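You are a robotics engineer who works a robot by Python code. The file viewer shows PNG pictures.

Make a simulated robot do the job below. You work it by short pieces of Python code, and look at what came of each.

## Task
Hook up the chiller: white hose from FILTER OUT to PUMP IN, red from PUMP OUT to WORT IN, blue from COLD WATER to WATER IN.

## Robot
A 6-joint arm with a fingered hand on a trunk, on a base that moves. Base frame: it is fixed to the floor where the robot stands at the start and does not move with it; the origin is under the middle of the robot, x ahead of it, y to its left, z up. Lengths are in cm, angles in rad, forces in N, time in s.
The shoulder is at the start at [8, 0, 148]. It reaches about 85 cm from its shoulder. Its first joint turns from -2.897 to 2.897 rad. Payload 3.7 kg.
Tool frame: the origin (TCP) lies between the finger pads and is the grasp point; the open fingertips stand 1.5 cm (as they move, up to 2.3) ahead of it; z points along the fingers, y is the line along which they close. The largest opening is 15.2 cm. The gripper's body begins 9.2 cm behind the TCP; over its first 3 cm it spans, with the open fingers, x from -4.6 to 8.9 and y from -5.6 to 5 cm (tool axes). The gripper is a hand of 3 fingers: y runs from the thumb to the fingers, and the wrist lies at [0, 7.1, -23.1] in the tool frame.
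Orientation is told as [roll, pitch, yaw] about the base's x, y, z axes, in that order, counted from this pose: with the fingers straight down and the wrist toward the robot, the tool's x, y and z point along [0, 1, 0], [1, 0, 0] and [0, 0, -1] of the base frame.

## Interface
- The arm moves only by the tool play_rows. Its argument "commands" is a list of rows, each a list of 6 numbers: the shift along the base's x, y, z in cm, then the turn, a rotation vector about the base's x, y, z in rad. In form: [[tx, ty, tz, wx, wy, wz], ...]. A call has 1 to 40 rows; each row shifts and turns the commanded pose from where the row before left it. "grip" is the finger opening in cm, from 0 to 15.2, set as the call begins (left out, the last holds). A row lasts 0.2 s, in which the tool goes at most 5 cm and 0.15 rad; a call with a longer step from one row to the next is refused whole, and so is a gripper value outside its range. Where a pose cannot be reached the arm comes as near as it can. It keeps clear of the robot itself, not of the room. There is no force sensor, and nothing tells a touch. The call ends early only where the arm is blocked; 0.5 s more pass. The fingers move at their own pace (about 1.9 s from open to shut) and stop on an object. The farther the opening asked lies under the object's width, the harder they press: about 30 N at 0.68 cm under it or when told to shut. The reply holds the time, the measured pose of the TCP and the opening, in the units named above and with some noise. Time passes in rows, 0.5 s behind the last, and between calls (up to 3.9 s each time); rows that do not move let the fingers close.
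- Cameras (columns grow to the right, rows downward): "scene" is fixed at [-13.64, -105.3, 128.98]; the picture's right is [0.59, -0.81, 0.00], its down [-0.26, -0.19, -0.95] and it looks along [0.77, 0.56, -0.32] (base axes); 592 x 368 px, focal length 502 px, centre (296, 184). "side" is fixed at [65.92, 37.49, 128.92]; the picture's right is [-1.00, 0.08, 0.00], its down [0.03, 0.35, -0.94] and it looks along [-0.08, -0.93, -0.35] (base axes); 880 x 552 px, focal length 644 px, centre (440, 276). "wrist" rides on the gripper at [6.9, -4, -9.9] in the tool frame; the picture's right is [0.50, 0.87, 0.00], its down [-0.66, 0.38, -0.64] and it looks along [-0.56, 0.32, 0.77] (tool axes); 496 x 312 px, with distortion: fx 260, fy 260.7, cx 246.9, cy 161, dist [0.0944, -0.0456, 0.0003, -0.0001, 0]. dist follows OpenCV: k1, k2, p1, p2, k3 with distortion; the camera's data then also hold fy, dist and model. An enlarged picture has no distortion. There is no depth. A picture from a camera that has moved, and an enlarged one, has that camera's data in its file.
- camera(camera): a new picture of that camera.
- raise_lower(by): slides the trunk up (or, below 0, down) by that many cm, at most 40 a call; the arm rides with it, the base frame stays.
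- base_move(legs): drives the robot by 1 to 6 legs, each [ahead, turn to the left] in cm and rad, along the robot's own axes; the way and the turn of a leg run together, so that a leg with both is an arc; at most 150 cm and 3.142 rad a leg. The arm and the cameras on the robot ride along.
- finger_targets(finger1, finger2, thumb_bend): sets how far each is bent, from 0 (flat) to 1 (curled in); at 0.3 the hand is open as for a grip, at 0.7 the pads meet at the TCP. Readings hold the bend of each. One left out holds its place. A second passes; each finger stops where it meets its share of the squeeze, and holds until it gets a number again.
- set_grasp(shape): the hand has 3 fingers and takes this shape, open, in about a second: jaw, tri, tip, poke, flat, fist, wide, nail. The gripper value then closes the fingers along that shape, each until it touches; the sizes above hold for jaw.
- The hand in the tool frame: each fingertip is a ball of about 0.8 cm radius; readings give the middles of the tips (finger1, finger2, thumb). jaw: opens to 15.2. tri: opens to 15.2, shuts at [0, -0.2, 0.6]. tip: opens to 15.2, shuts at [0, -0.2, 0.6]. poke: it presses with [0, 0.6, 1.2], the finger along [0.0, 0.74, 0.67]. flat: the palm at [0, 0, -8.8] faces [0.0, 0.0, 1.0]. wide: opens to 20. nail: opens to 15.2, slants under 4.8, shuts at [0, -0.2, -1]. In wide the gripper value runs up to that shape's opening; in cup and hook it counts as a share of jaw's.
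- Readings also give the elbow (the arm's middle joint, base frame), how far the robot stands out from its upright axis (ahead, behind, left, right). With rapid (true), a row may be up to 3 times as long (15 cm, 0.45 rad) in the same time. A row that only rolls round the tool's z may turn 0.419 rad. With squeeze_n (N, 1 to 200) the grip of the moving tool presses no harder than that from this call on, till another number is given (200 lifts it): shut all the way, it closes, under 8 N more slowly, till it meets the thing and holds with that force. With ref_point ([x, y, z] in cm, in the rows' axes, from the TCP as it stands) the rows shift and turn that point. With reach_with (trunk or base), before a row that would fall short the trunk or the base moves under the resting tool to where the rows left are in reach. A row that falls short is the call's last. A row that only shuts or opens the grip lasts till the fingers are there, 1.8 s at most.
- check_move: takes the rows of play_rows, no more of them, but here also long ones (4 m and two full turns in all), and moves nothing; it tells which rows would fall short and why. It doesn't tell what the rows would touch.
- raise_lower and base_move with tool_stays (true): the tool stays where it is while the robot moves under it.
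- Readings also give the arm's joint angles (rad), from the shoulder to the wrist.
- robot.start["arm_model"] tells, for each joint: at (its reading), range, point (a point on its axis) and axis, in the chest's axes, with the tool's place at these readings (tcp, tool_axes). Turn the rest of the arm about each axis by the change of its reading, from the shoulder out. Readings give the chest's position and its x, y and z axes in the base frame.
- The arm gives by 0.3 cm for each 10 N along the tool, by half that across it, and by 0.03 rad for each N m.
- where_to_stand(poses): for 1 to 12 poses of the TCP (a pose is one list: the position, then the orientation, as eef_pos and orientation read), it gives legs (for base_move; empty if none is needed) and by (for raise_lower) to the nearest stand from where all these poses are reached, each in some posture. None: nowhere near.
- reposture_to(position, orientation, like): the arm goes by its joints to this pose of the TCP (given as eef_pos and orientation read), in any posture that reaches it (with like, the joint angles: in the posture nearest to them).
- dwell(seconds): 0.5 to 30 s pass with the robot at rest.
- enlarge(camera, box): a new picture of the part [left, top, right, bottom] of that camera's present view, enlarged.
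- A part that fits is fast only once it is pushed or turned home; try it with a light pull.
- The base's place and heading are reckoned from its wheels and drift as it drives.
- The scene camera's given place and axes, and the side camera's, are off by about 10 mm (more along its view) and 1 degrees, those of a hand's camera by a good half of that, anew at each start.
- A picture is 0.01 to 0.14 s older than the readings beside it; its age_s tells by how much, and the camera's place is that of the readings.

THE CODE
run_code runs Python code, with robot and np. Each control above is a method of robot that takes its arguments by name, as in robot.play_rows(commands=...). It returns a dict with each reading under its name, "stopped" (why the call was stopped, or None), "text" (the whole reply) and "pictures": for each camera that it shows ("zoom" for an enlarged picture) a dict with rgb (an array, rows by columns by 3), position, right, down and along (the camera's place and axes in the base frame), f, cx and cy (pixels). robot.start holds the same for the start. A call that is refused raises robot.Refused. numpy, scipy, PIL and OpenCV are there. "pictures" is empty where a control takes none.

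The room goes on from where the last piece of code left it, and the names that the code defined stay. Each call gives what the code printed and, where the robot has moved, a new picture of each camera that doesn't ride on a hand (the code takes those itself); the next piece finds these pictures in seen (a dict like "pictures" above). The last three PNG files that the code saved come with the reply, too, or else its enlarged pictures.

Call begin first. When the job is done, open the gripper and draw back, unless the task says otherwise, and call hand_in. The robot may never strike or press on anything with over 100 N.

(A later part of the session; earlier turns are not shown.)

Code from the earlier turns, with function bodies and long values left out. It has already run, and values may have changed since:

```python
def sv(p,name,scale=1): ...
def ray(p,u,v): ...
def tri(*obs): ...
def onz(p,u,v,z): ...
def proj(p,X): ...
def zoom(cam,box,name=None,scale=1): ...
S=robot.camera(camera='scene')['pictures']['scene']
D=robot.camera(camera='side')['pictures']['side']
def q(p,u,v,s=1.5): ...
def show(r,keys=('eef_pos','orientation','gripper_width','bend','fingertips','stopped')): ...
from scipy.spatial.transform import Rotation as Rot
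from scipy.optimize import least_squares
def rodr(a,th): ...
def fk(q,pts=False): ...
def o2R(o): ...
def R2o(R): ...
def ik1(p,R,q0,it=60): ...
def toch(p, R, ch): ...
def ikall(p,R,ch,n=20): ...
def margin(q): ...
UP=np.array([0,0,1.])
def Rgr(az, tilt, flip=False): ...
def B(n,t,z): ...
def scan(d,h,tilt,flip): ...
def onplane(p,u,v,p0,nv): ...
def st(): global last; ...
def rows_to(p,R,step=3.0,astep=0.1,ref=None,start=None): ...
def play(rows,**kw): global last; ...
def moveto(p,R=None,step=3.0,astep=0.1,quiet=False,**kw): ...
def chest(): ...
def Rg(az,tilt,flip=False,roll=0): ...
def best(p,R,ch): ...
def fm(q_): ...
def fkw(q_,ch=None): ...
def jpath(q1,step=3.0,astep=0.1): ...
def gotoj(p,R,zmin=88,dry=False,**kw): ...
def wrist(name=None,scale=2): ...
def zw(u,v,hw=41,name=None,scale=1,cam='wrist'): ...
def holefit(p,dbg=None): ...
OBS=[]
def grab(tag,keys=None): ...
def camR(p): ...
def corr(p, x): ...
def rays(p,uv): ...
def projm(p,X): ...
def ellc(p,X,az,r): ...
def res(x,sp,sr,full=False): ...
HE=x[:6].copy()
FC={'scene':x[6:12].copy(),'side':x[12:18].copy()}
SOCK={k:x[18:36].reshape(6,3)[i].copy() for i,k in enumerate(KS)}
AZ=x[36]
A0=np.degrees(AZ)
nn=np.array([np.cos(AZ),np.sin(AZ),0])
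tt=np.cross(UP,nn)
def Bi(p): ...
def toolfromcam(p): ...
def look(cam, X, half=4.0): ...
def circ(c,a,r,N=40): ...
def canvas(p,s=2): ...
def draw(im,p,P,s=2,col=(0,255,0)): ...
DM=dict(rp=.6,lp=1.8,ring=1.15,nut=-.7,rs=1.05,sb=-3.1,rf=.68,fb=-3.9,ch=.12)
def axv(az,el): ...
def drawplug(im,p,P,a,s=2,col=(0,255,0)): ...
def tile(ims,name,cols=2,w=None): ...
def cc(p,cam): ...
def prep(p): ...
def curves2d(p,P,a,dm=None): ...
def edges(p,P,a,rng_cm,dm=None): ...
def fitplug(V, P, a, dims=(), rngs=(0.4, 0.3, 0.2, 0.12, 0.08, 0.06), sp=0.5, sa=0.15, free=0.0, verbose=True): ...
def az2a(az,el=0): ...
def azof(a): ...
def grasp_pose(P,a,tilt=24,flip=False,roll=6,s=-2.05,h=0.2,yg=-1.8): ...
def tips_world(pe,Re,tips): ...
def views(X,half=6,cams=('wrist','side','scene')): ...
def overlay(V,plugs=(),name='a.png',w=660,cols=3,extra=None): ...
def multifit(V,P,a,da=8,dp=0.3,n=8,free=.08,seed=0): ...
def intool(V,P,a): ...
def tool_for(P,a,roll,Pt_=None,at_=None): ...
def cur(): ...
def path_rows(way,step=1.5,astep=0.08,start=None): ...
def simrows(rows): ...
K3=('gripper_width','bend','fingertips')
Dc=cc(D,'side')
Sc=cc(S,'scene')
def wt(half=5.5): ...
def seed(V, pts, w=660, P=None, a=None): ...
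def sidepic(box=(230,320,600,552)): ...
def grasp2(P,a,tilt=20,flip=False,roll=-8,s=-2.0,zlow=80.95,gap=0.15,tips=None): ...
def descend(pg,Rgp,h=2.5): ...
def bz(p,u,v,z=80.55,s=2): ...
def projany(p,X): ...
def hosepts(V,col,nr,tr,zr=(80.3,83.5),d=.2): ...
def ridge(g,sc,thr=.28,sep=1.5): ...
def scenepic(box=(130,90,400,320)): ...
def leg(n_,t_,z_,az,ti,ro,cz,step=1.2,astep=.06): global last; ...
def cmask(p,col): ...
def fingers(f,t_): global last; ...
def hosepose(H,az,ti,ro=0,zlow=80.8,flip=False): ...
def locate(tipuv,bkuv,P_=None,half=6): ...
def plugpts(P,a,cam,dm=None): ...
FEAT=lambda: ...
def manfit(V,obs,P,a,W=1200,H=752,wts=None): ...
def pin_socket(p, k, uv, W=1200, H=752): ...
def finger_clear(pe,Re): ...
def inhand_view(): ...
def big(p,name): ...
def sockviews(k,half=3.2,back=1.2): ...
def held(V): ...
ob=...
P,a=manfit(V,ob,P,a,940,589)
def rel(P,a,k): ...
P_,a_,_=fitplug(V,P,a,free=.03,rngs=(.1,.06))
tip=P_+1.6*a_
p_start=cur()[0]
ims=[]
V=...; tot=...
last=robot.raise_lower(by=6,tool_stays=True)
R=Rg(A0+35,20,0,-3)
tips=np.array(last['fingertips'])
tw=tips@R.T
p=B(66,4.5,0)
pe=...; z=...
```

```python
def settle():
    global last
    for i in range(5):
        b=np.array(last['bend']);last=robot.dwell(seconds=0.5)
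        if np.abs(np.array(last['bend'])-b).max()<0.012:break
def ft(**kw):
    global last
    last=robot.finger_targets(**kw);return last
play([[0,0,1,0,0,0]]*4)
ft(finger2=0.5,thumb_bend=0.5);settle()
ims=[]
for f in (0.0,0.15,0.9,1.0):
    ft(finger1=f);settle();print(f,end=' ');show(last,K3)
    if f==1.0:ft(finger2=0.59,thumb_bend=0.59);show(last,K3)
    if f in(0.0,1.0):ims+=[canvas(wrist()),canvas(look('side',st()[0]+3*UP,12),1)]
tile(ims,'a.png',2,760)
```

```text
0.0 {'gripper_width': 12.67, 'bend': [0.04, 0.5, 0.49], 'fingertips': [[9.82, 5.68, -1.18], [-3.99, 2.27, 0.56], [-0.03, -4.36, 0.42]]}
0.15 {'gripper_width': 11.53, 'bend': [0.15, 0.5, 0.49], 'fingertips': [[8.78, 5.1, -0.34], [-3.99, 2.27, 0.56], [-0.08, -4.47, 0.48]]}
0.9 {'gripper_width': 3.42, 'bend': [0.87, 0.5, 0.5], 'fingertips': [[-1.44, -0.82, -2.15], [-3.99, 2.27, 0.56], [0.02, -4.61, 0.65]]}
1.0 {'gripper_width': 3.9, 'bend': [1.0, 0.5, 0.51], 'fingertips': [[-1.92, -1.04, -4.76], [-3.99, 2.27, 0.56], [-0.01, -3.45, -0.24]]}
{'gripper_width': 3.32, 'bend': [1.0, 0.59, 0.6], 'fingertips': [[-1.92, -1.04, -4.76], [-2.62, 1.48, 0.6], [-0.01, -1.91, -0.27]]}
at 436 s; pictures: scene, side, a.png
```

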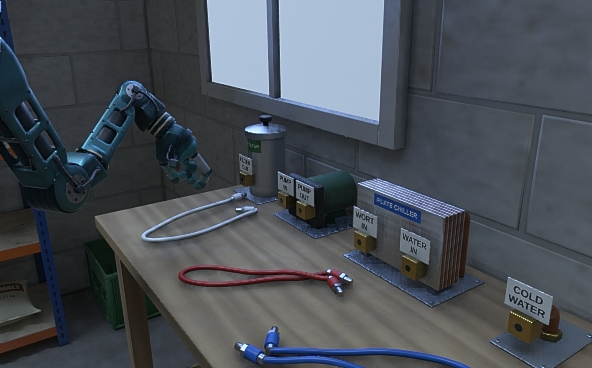

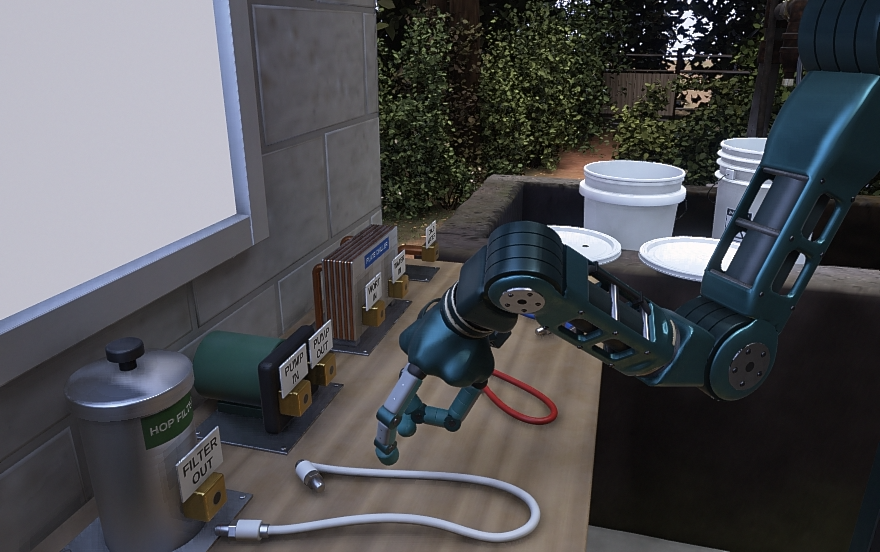

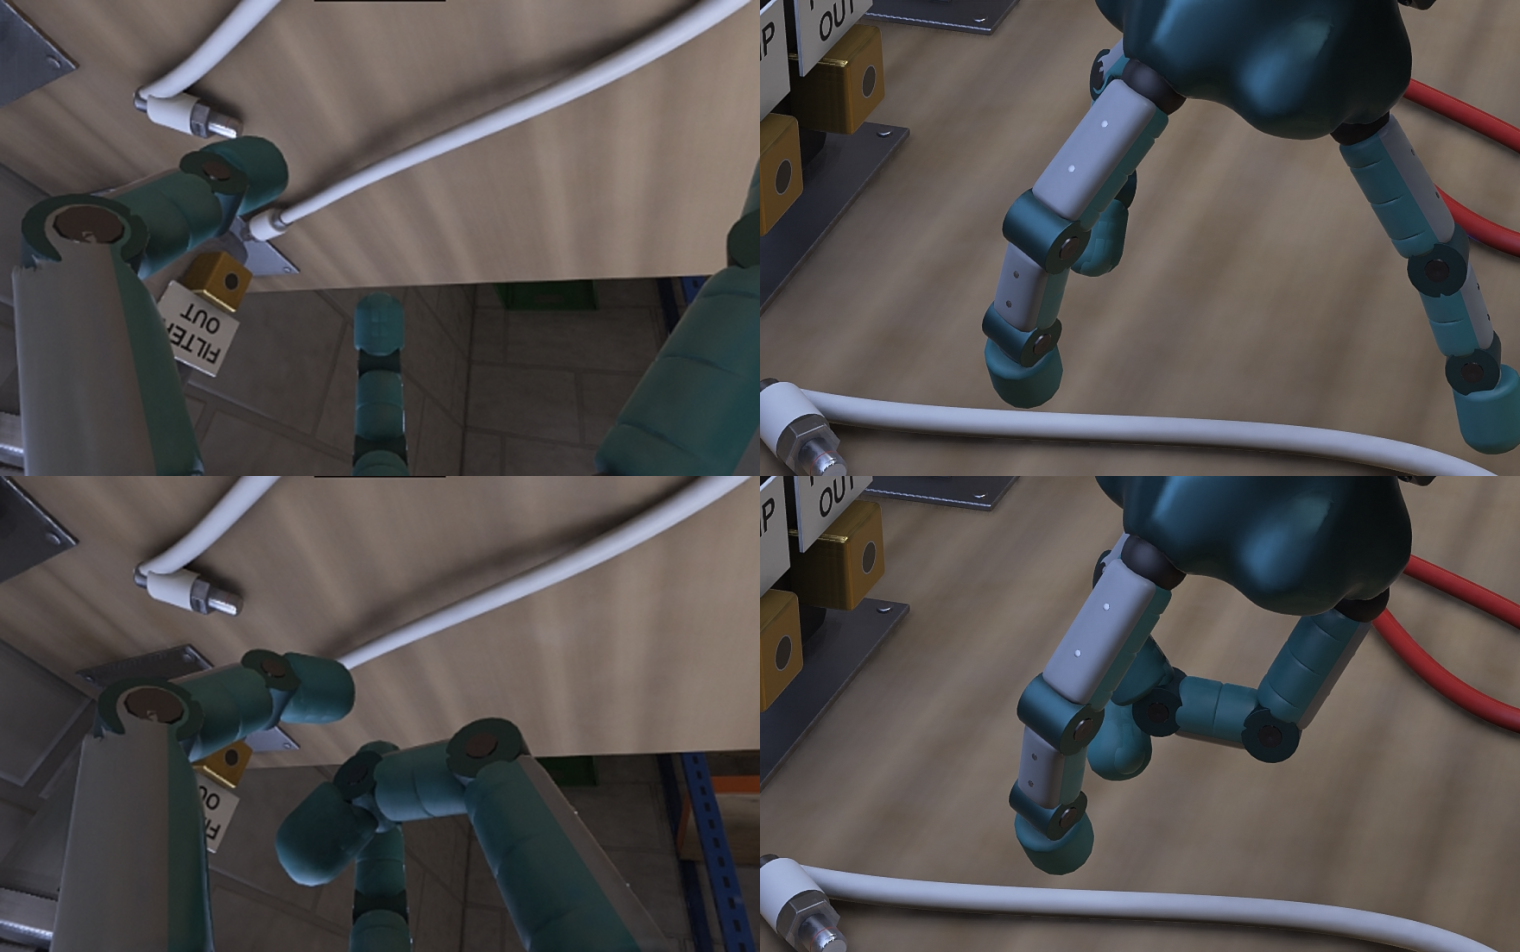

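```python
ft(finger2=0.5,thumb_bend=0.5);ft(finger1=0.0);settle();settle();show(last,K3)
ft(finger1=0.0,finger2=0.58,thumb_bend=0.58);settle();show(last,K3)
bT=np.array([-.866,-.5,0]);lT=np.array([-.5,.866,0])
def Rp(az,tilt=0,roll=0):
    a=az2a(az);left=np.cross(UP,a)
    return rodr(a,np.radians(roll))@rodr(left,-np.radians(tilt))@Rg(A0+az+30,0)
def pinch_pose(P,az,tilt=0,roll=0,s=-2.0,z=None):
    R=Rp(az,tilt,roll);G=P+s*az2a(az)
    if z is not None:G=np.array([G[0],G[1],z])
    return G-R@(1.05*bT+np.array([0,0,.6])),R
for cz in (135,130,125,120):
    ch=(*chest()[:3],cz)
    print(cz,[(k,[fm(best(*pinch_pose(SOCK[k],0,3,ro),ch)) for ro in (-15,0,15)]) for k in ('filter','pin','pout','wort')],fm(best(*pinch_pose(B(77,12,81),10,3,0),ch)))
```

```text
{'gripper_width': 12.78, 'bend': [0.02, 0.5, 0.44], 'fingertips': [[9.92, 5.67, -1.22], [-3.92, 2.39, 0.53], [-0.01, -4.32, 0.62]]}
{'gripper_width': 12.0, 'bend': [0.02, 0.57, 0.57], 'fingertips': [[9.92, 5.67, -1.22], [-2.76, 1.52, 0.63], [-0.02, -3.31, 0.61]]}
135 [('filter', ['  -  ', '  -  ', '  -  ']), ('pin', ['  -  ', '0.67(j3)', '0.69(j5)']), ('pout', ['0.57(j3)', '0.70(j5)', '0.73(j5)']), ('wort', ['0.69(j3)', '0.70(j3)', '0.43(j3)'])]   -  
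130 [('filter', ['  -  ', '  -  ', '  -  ']), ('pin', ['0.54(j5)', '0.51(j5)', '0.52(j5)']), ('pout', ['0.56(j5)', '0.55(j5)', '0.56(j5)']), ('wort', ['0.83(j6)', '0.71(j6)', '0.63(j6)'])] 0.57(j5)
125 [('filter', ['  -  ', '  -  ', '0.45(j3)']), ('pin', ['0.41(j5)', '0.38(j5)', '0.38(j5)']), ('pout', ['0.45(j5)', '0.42(j5)', '0.41(j5)']), ('wort', ['0.70(j6)', '0.63(j6)', '0.60(j6)'])] 0.40(j5)
120 [('filter', ['  -  ', '  -  ', '0.40(j5)']), ('pin', ['0.31(j5)', '0.27(j5)', '0.25(j5)']), ('pout', ['0.36(j5)', '0.31(j5)', '0.28(j5)']), ('wort', ['0.60(j6)', '0.53(j5)', '0.51(j5)'])] 0.28(j5)
at 445 s; pictures: scene, side
```

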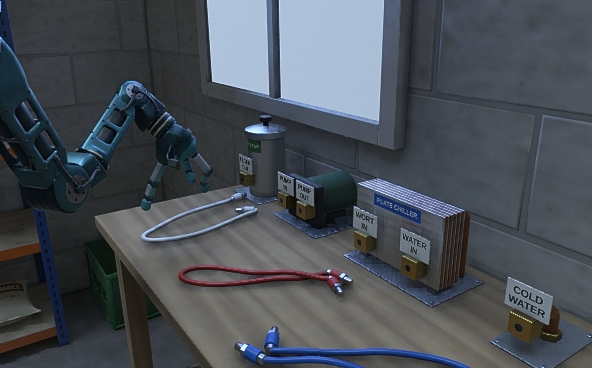

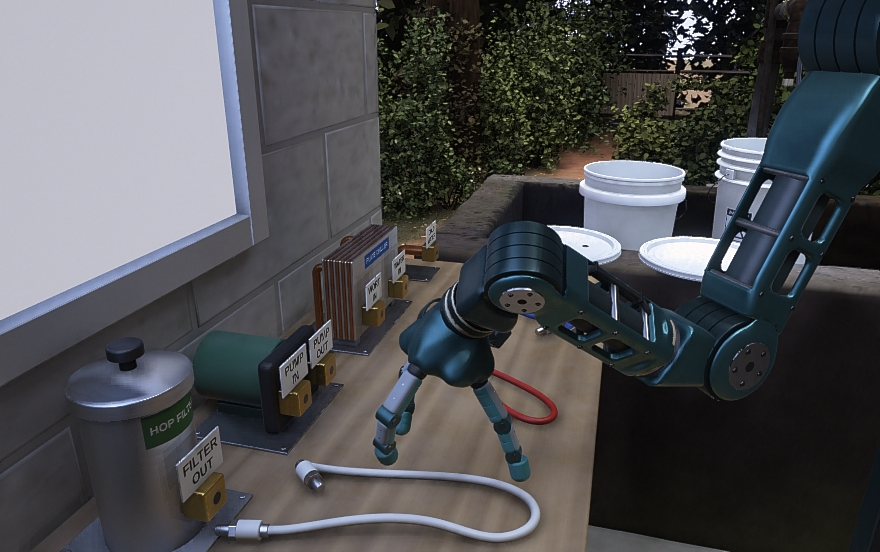

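```python
gotoj(B(66,-10,97),Rp(15,5),zmin=88)
last=robot.base_move(legs=[[0,float(np.radians(-35))],[-12,0],[0,float(np.radians(65))],[11.3,0],[0,float(np.radians(-30))]])
c=np.array([*last['robot x, y, heading'][:2],0]);print(Bi(c),np.degrees(last['robot x, y, heading'][2])-A0,last['stopped'],Bi(st()[0]))
def relocate(poses,keys=None):
    global OBS,SOCK,AZ,A0,nn,tt,FC,Dc,Sc
    OBS=[]
    for i,(p,R) in enumerate(poses):
        if gotoj(p,R,zmin=88):grab(i,keys)
    tg=sorted({o['tag'] for o in OBS});C=np.mean([SOCK[o['k']] for o in OBS],0)
    def T(x,X):return C+rodr(UP,x[3])@(X-C)+x[:3]
    def rs(x):
        pn=x[4:].reshape(-1,6);r=[]
        for o in OBS:
            p=corr(corr(o['p'],pn[tg.index(o['tag'])]),HE);r+=list((ellc(p,T(x,SOCK[o['k']]),AZ+x[3],.73)-o['e'][0])/p['f']/0.0006)
        return np.r_[r,x[:2]/2,x[2]/.1,x[3]/.03,(pn[:,:3]/.06).ravel(),(pn[:,3:]/.002).ravel()]
    so=least_squares(rs,np.zeros(4+6*len(tg)));x=so.x
    print('drift',x[:3],'deg %.2f'%np.degrees(x[3]),'cost %.1f'%so.cost,'n',len(OBS),'sd',np.sqrt(np.diag(np.linalg.inv(so.jac.T@so.jac)))[:4].round(3).tolist())
    SOCK={k:T(x,v) for k,v in SOCK.items()};Rz=rodr(UP,x[3])
    for cam,P_ in(('side',D),('scene',S)):
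        c=corr(P_,FC[cam]);U,_,Vt=np.linalg.svd(camR(P_));R_=U@Vt
        FC[cam]=np.r_[R_.T@(T(x,c['position'])-P_['position']),Rot.from_matrix(R_.T@Rz@camR(c)).as_rotvec()]
    AZ+=x[3];A0=np.degrees(AZ);nn=np.array([np.cos(AZ),np.sin(AZ),0]);tt=np.cross(UP,nn);Dc=cc(D,'side');Sc=cc(S,'scene')
    print({k:Bi(v) for k,v in SOCK.items()})
ft(finger1=0.0,finger2=0.3,thumb_bend=0.3);settle()
relocate([(B(70,-8,93),Rg(A0+20,22)),(B(70,-20,94),Rg(A0+10,22)),(B(70,2,93),Rg(A0+15,25)),(B(72,-36,93),Rg(A0-15,25))])
```

```text
jpath 6 min z 89.9 max n 66.5 q [-0.27  0.41  2.09 -0.65 -1.94 -2.47]
at [ 58.37 -32.24  97.1 ] err [-0.04  0.08  0.1 ] aerr [0.003, 0.004, 0.002] q [-0.274, 0.408, 0.0, 2.094, -0.648, -1.946, -2.471] chz 130.77
[17.06 -2.56  0.  ] -0.3380815822383809 None [66.11  2.33 97.01]
jpath 6 min z 93.0 max n 70.0 q [ 0.05  0.28  2.05 -0.5  -1.68 -2.06]
at [ 62.86 -31.91  93.05] err [ 0.01 -0.07  0.05] aerr [-0.0, -0.001, 0.004] q [0.049, 0.278, 0.0, 2.054, -0.499, -1.688, -2.063] chz 130.91
0 ['filter', 'pin']
jpath 5 min z 93.2 max n 70.4 q [ 0.33  0.36  1.96 -0.44 -1.64 -2.12]
at [ 58.67 -42.99  93.99] err [-0.01  0.1  -0.01] aerr [-0.003, -0.008, 0.001] q [0.325, 0.354, 0.0, 1.967, -0.438, -1.639, -2.119] chz 130.89
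1 ['filter', 'pin', 'pout']
jpath 8 min z 93.0 max n 71.3 q [-0.26  0.28  2.03 -0.72 -1.79 -1.76]
at [ 66.3  -22.39  93.2 ] err [-0.03  0.07  0.2 ] aerr [0.007, -0.003, 0.002] q [-0.262, 0.281, 0.0, 2.03, -0.712, -1.799, -1.77] chz 130.9
2 ['filter']
jpath 15 min z 92.9 max n 75.2 q [ 0.54  0.57  1.51 -0.55 -1.48 -1.82]
at [ 54.98 -58.73  93.03] err [-0.01  0.06  0.03] aerr [-0.007, 0.007, -0.005] q [0.539, 0.571, 0.0, 1.52, -0.567, -1.491, -1.82] chz 130.8
3 ['pout', 'wort', 'water']
drift [-0.11 -0.17  0.05] deg -0.19 cost 1.6 n 9 sd [0.046, 0.041, 0.04, 0.001]
{'filter': array([83.95, 13.32, 85.67]), 'pin': array([83.94, -6.56, 85.68]), 'pout': array([ 83.95, -14.52,  85.68]), 'wort': array([ 83.95, -34.97,  85.69]), 'water': array([ 83.93, -47.97,  85.7 ]), 'cold': array([ 83.96, -69.56,  85.69])}
at 469 s; pictures: scene, side, 920_zoom.png, 921_zoom.png, 922_zoom.png
```

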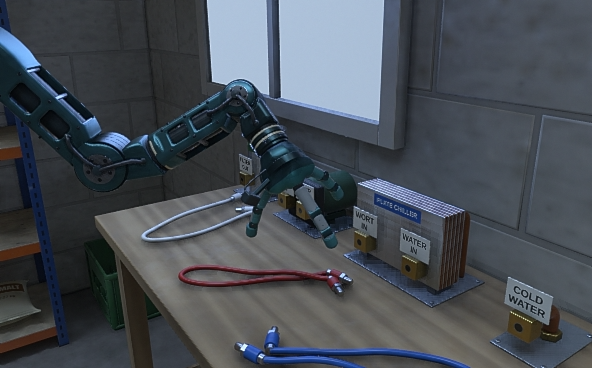

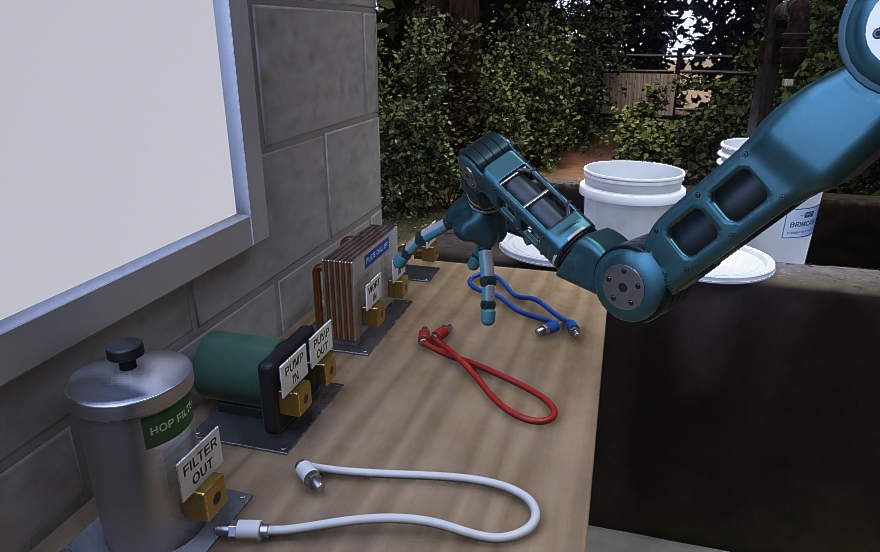

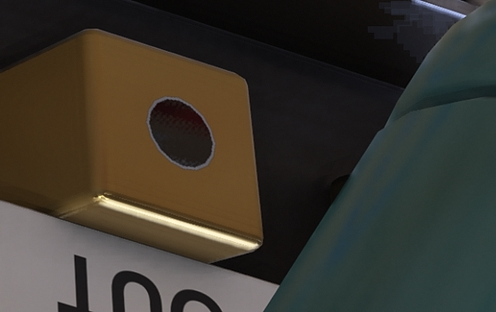

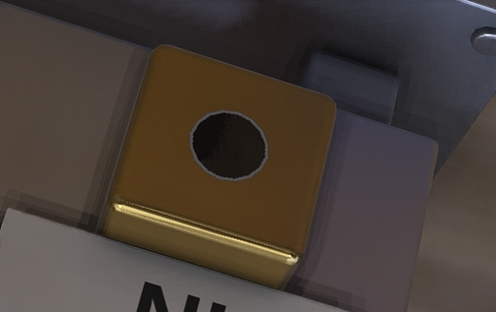

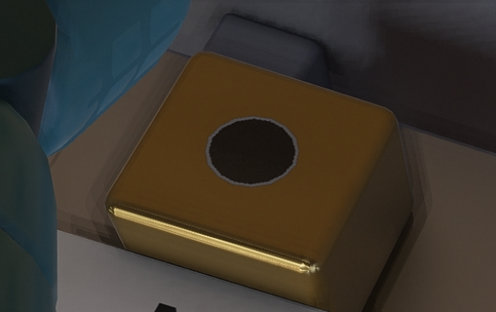

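```python
ft(finger1=0.0,finger2=0.57,thumb_bend=0.57);settle();show(last,K3)
P,a=locate((216,530),(268,530))
az=azof(a)-A0
pg,Rgp=pinch_pose(P,az,3,0,z=80.9)
gotoj(B(70,5,92),Rp(10,3),zmin=88)
gotoj(pg+5*UP-3*nn,Rgp,zmin=85)
V=views(P-1.5*a,6);P2,a2=multifit(V,P,a,free=.12);overlay(V,[(P2,a2)])
```

```text
{'gripper_width': 12.11, 'bend': [0.02, 0.56, 0.56], 'fingertips': [[9.92, 5.67, -1.22], [-2.92, 1.83, 0.65], [0.03, -3.41, 0.69]]}
guess [84.83 13.05 81.15] 15.603941590194934
jpath 16 min z 92.0 max n 75.6 q [-0.32  0.46  1.77 -0.67 -1.81 -2.24]
at [ 67.42 -20.12  92.02] err [ 0.11 -0.25  0.02] aerr [-0.002, 0.002, 0.008] q [-0.316, 0.459, 0.0, 1.766, -0.667, -1.803, -2.248] chz 130.91
jpath 5 min z 86.4 max n 77.3 q [-0.39  0.65  1.19 -0.64 -1.48 -2.02]
at [ 76.43 -16.08  86.53] err [-0.11  0.    0.09] aerr [0.002, -0.002, -0.004] q [-0.391, 0.642, 0.0, 1.204, -0.637, -1.492, -2.023] chz 130.91
score 156.6 P [83.26 12.64 81.25] az 14.9 el 0.1 n [18, 75, 88] off [0.01, 0.14, -0.04, 0.04, -0.07, 0.0] {}
at 479 s; pictures: scene, side, a.png
```

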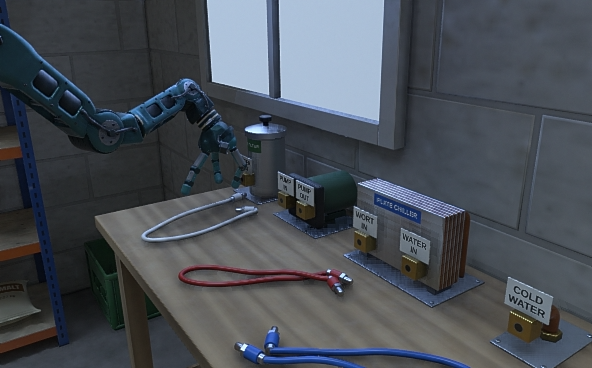

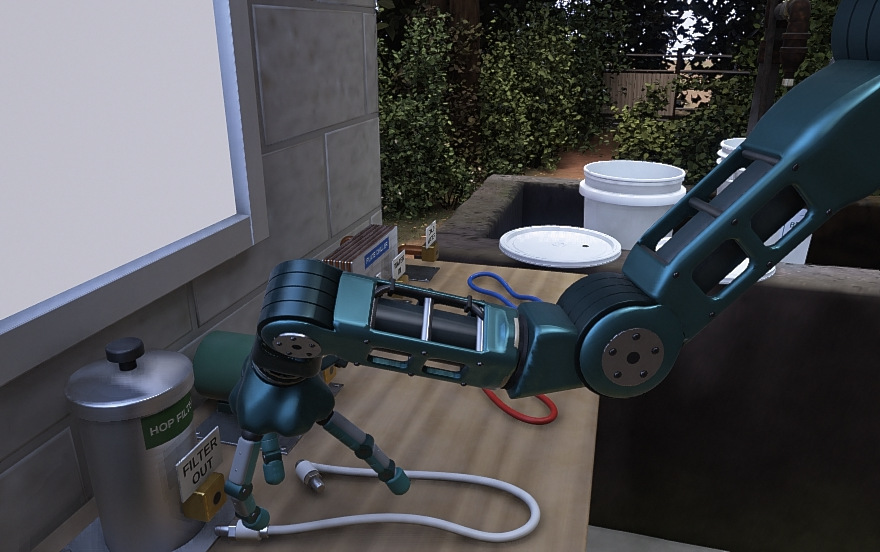

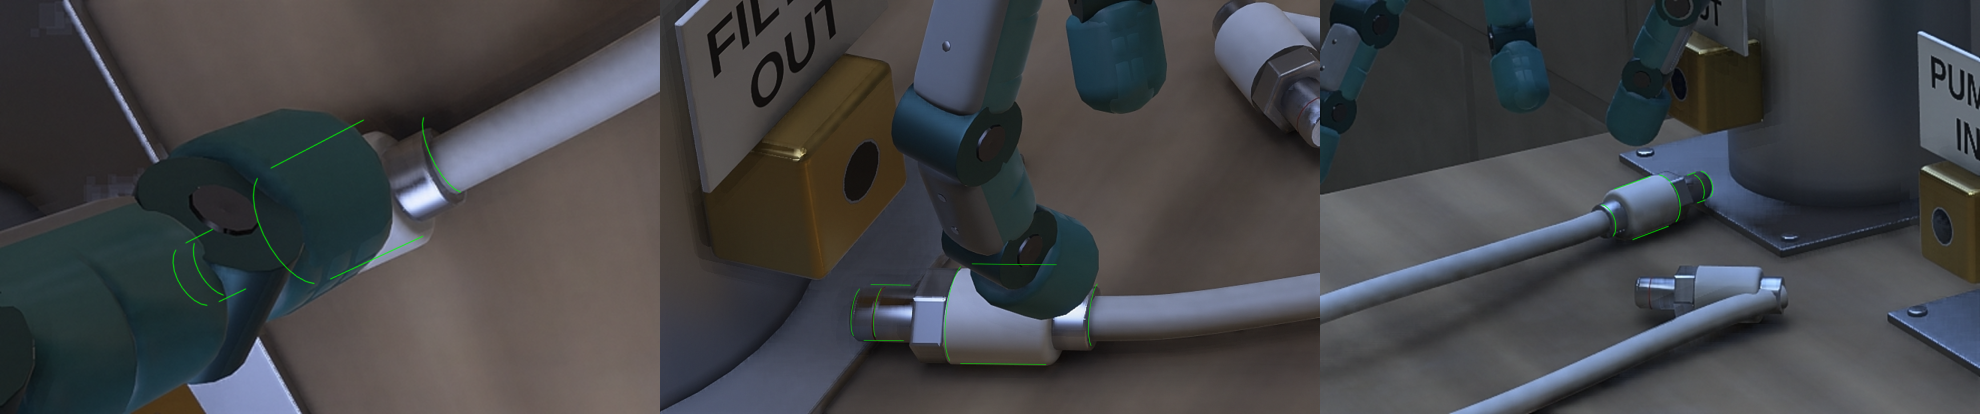

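```python
print(DM)
print(last.keys())
V=views(P2-1.5*a2,7)
overlay(V,[(P2,a2)])
print(Bi(P2),azof(a2)-A0)
```

```text
{'rp': 0.6, 'lp': 1.6, 'ring': 1.0, 'nut': -0.8, 'rs': 1.075, 'sb': -3.18, 'rf': 0.71, 'fb': -3.98, 'ch': 0.12}
dict_keys(['stopped', 'text', 'time', 'eef_pos', 'orientation', 'gripper_width', 'shape', 'bend', 'fingertips', 'joint angles', 'elbow', "joints allow a turn about the tool's z of", 'trunk travel left (down, up)', 'robot x, y, heading', 'stands out', 'chest position', 'chest axes', 'pictures'])
[83.26 12.64 81.25] 14.9031575823011
at 479 s; pictures: a.png
```

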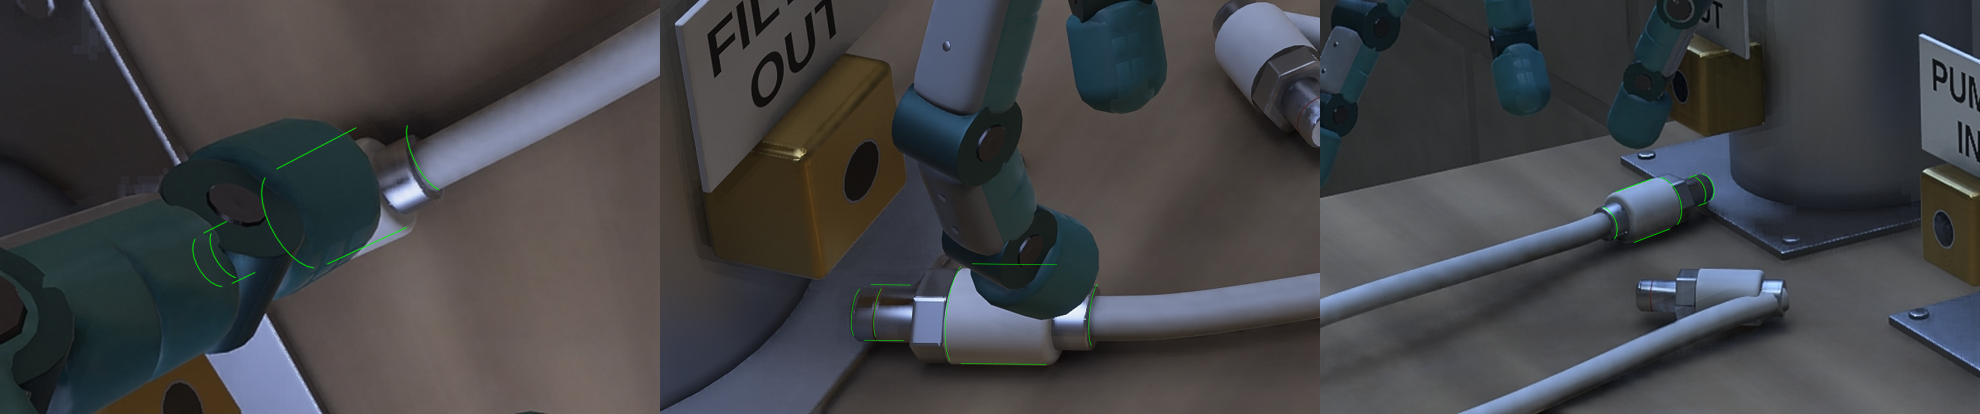

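```python
pg,Rgp=pinch_pose(P2,14.9,3,0,s=-2.0,z=80.9)
print(Bi(pg));print(tips_world(pg,Rgp,np.array(last['fingertips'])))
print(tips_world(*cur(),np.array(last['fingertips'])))
print(Rot.from_matrix(cur()[1]@Rgp.T).as_rotvec())
show(last,('eef_pos','orientation','gripper_width','bend','fingertips','joint angles','chest position'))
a=robot.camera(camera='side')['pictures']['side'];b=robot.camera(camera='scene')['pictures']['scene'];c=wrist()
tile([canvas(a,1),canvas(b,1),canvas(c,1)],'a.png',cols=2,w=880)
```

```text
[80.28 11.85 81.44]
[[69.21  8.85 82.06]
 [81.25 15.31 80.93]
 [82.7   9.42 80.84]]
[[66.21  8.63 87.07]
 [78.2  15.19 85.96]
 [79.7   9.32 85.84]]
[ 0.01 -0.    0.01]
{'eef_pos': [76.43, -16.08, 86.53], 'orientation': [-0.048, 0.025, 2.004], 'gripper_width': 12.12, 'bend': [0.02, 0.56, 0.56], 'fingertips': [[9.92, 5.67, -1.22], [-3.1, 1.78, 0.61], [0.03, -3.41, 0.69]], 'joint angles': [-0.391, 0.642, 0.0, 1.204, -0.637, -1.492, -2.023], 'chest position': [15.35, -8.35, 130.91]}
at 479 s; pictures: a.png
```

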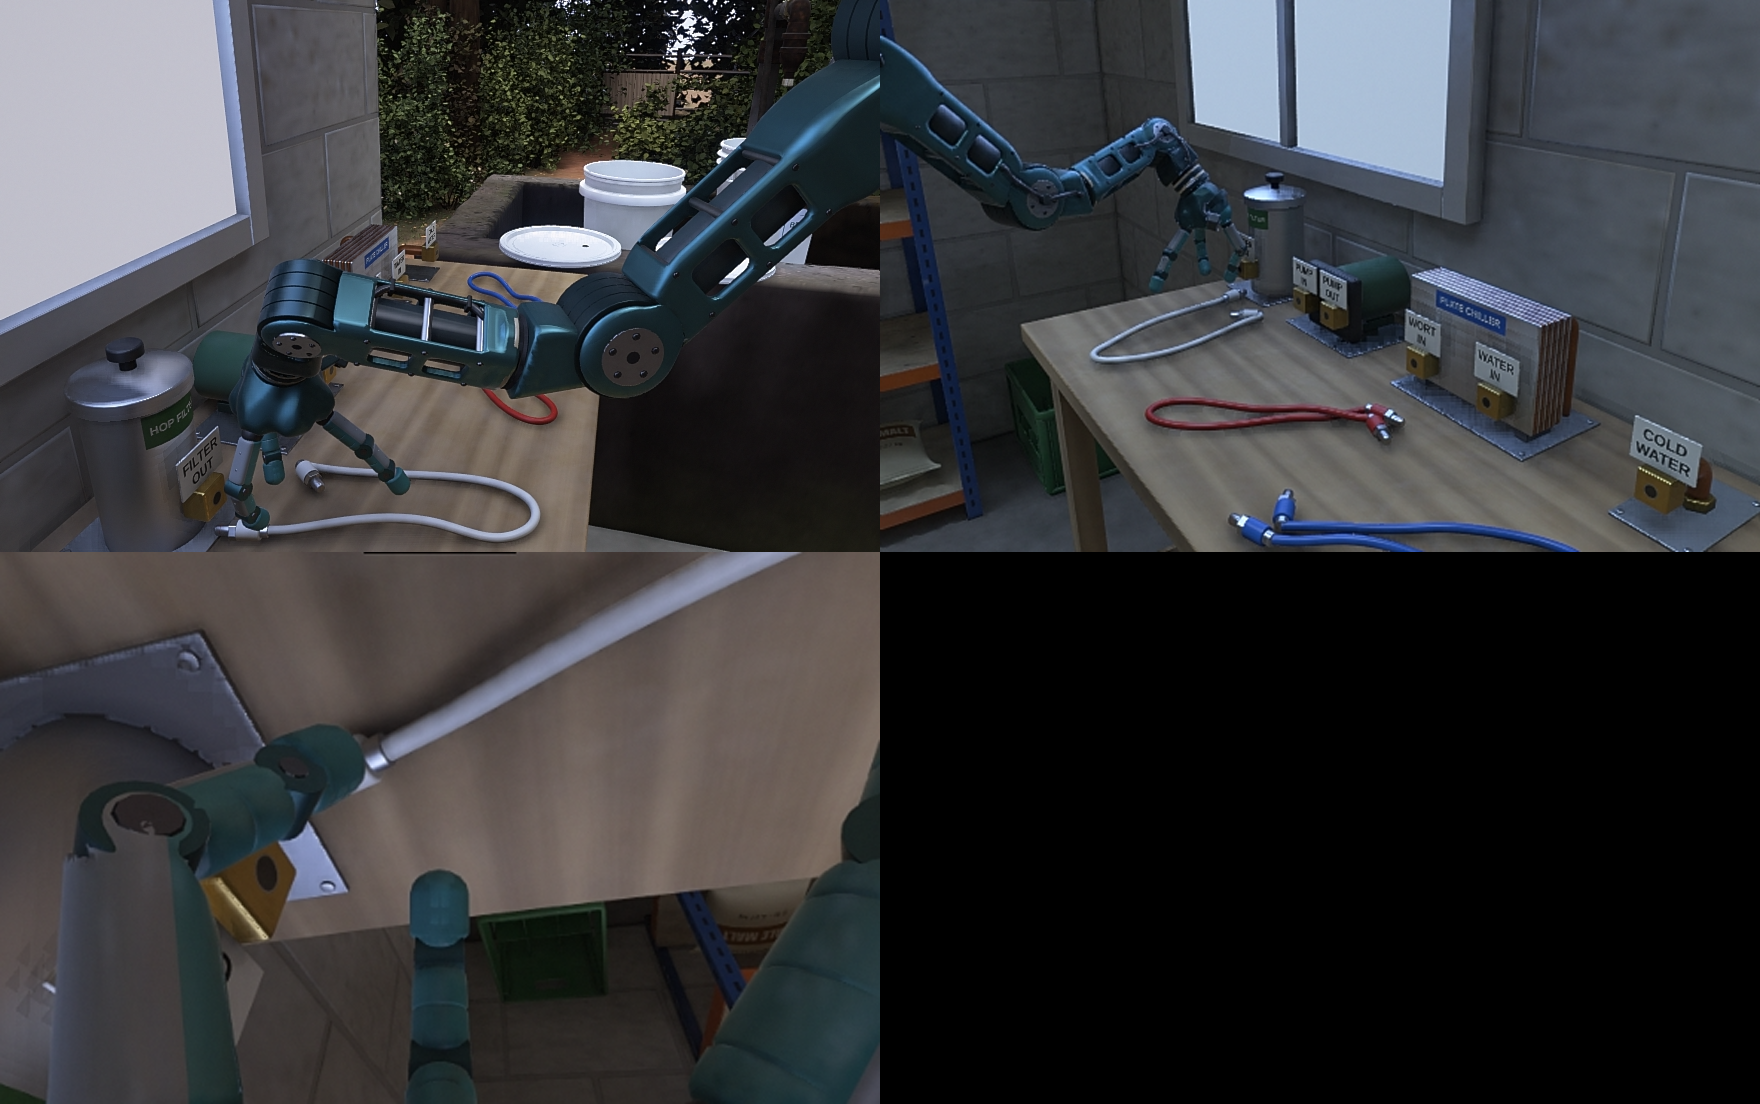

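```python
ft(finger2=0.585,thumb_bend=0.585);settle()
descend(pg,Rgp)
print(tips_world(*cur(),np.array(last['fingertips'])))
V=views(P2-1.5*a2,6)
overlay(V,[(P2,a2)])
```

```text
at [ 79.34 -17.17  83.95] err [-0.   -0.11  0.01] aerr [0.002, 0.003, 0.008] q [-0.37, 0.756, 0.0, 0.89, -0.649, -1.321, -1.92] chz 130.91
off [-0.11 -0.02  0.14]
[[69.09  8.71 82.32]
 [81.08 14.78 81.04]
 [82.49  9.56 81.07]]
at 483 s; pictures: scene, side, a.png
```

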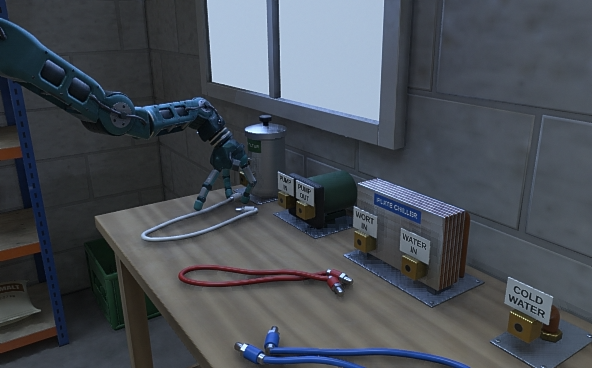

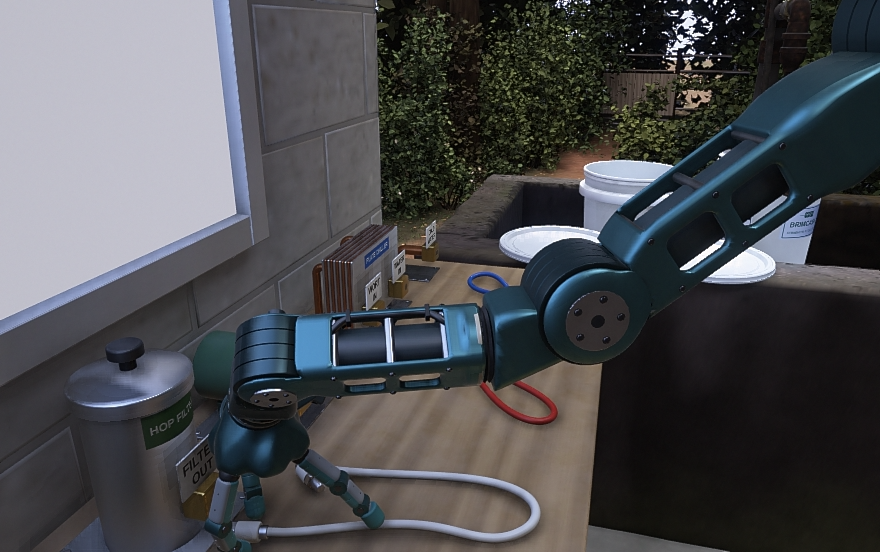

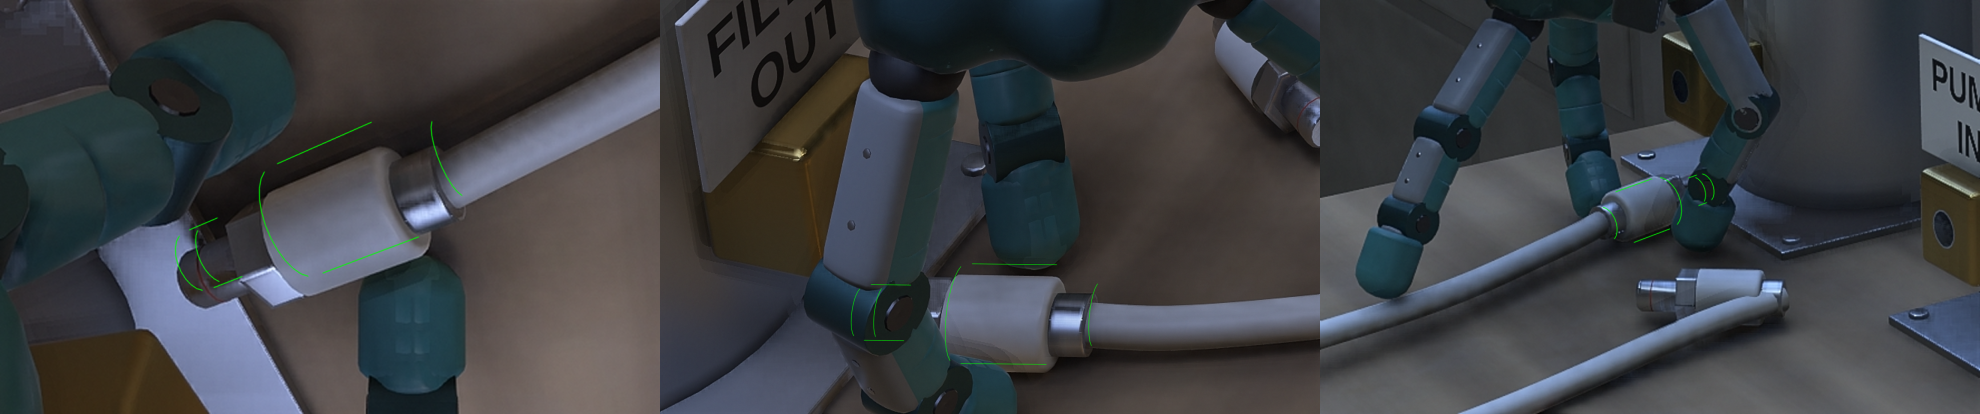

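```python
P2,a2=multifit(V,P2+0.3*tt-0.1*UP,a2,da=4,dp=.15,n=4)
overlay(V,[(P2,a2)],'b.png')
pg,Rgp=pinch_pose(P2,azof(a2)-A0,3,0,s=-2.0,z=80.9)
pe,Re=cur();print(Bi(pg-pe),Rot.from_matrix(Rgp@Re.T).as_rotvec())
```

```text
score 98.9 P [83.32 13.13 81.16] az 14.3 el -0.3 n [81, 41, 39] off [-0.11, 0.11, 0.18, -0.15, -0.01, 0.02] {}
[ 0.14  0.57 -0.14] [-0.   -0.01 -0.02]
at 483 s; pictures: b.png
```

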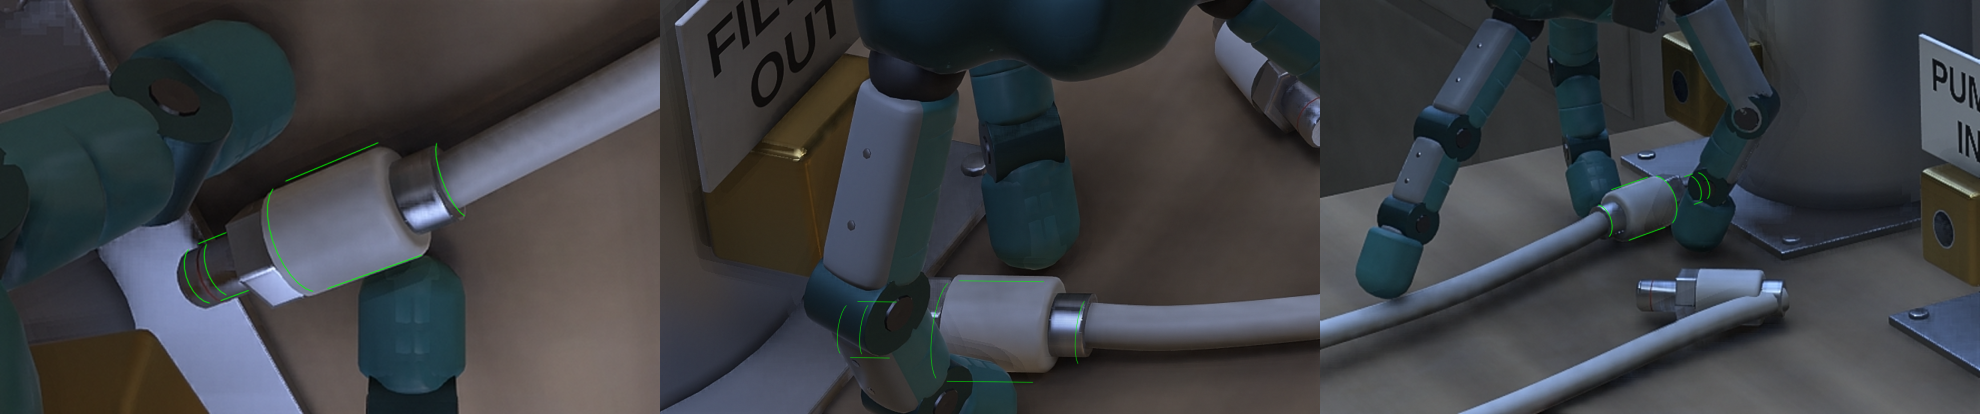

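```python
d=0.1*nn+0.45*tt-0.16*UP
play([[*(d/2),0,0,-.008]]*2,squeeze_n=15)
print(tips_world(*cur(),np.array(last['fingertips'])))
ft(finger2=0.72,thumb_bend=0.72);show(last,K3);settle();show(last,K3)
print(tips_world(*cur(),np.array(last['fingertips'])))
V=views(P2-1.5*a2,6)
overlay(V,[(P2,a2)])
```

```text
[[69.13  9.27 82.14]
 [81.08 15.07 80.93]
 [82.28 10.07 80.93]]
{'gripper_width': 10.46, 'bend': [0.0, 0.59, 0.7], 'fingertips': [[9.94, 5.73, -1.27], [-2.5, 1.35, 0.68], [-0.07, -0.72, 0.58]]}
{'gripper_width': 10.41, 'bend': [0.01, 0.58, 0.71], 'fingertips': [[9.94, 5.67, -1.31], [-2.55, 1.58, 0.76], [-0.01, -0.58, 0.48]]}
[[69.3   9.48 82.27]
 [81.19 15.29 80.94]
 [80.86 11.97 81.14]]
at 487 s; pictures: scene, side, a.png
```

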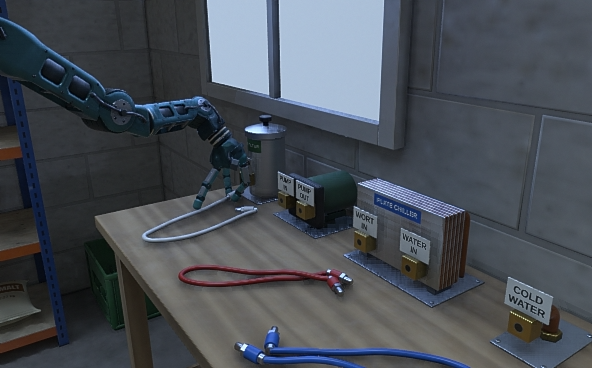

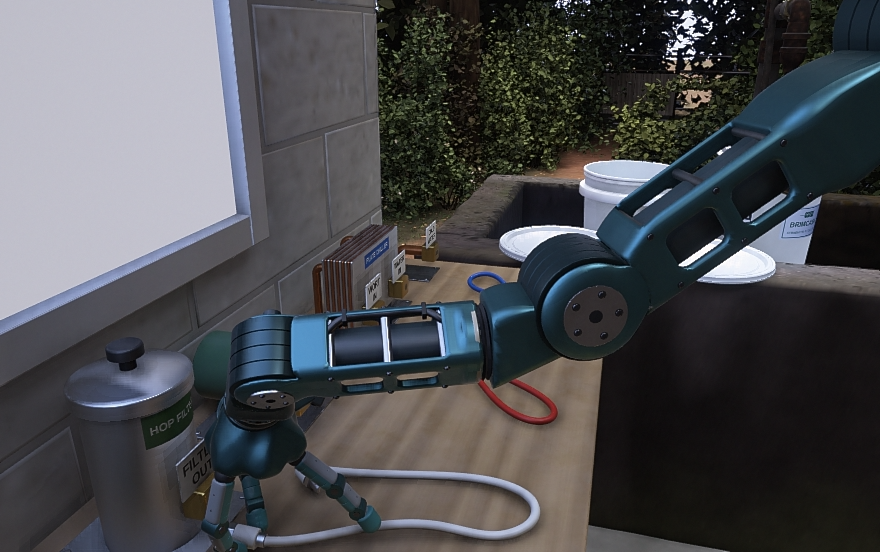

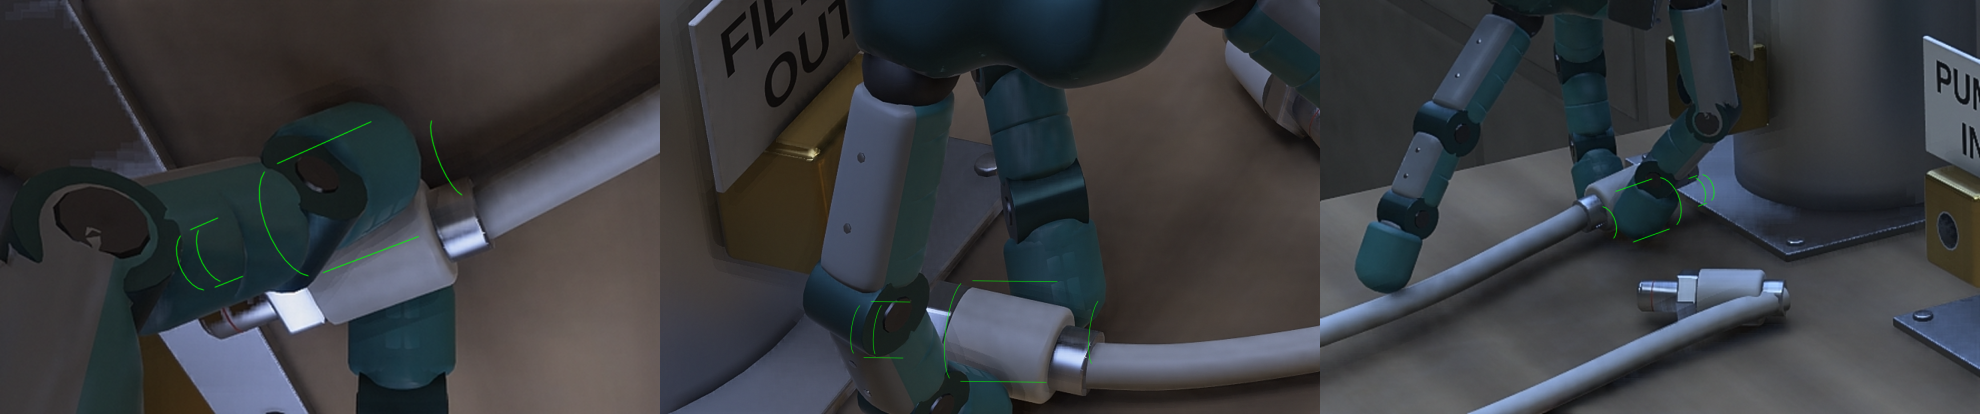

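```python
P3,a3=multifit(V,P2+0.4*tt-0.4*nn+.2*UP,az2a(2,2),da=8,dp=.3,n=8)
Pt,at=intool(V,P3,a3)
def tiprel(V,P,a):
    pe,Re=V[0]['tool'];lf=np.cross(UP,a);lf/=np.linalg.norm(lf);up=np.cross(a,lf)
    for t_ in V[0]['tips']:
        d=pe+Re@t_-P;print('  s %.2f lat %.2f up %.2f  r %.2f'%(d@a,d@lf,d@up,np.hypot(d@lf,d@up)))
tiprel(V,P3,a3)
overlay(V,[(P3,a3)],'b.png')
```

```text
score 54.8 P [82.81 13.53 81.52] az 2.8 el -1.7 n [8, 35, 21] off [-0.04, -0.02, 0.04, 0.02, 0.04, -0.02] {}
in tool [-2.49 -0.83  0.22] [-0.747, -0.66, 0.084]
  s -13.70 lat -3.36 up 0.32  r 3.38
  s -1.50 lat 1.86 up -0.64  r 1.97
  s -2.00 lat -1.44 up -0.45  r 1.51
at 487 s; pictures: b.png
```

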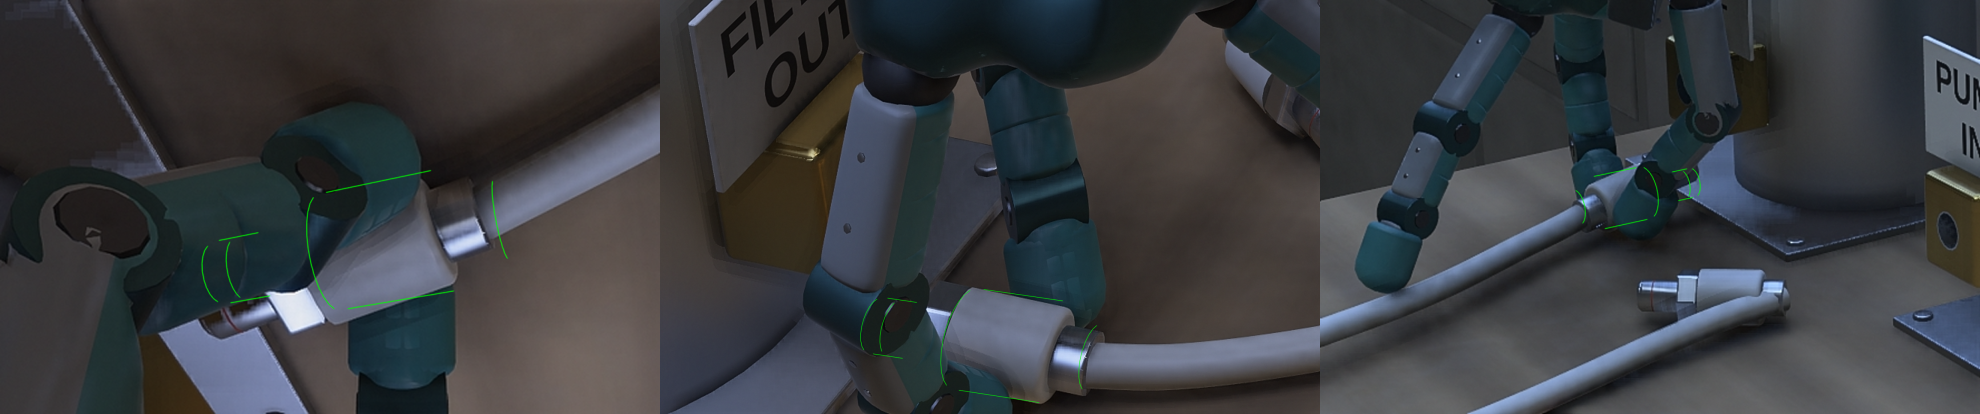

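```python
V=views(P3-1.5*a3,4)
big(V[0],'a.png');big(V[1],'b.png');big(V[2],'c.png')
```

```text
at 488 s; pictures: a.png, b.png, c.png
```

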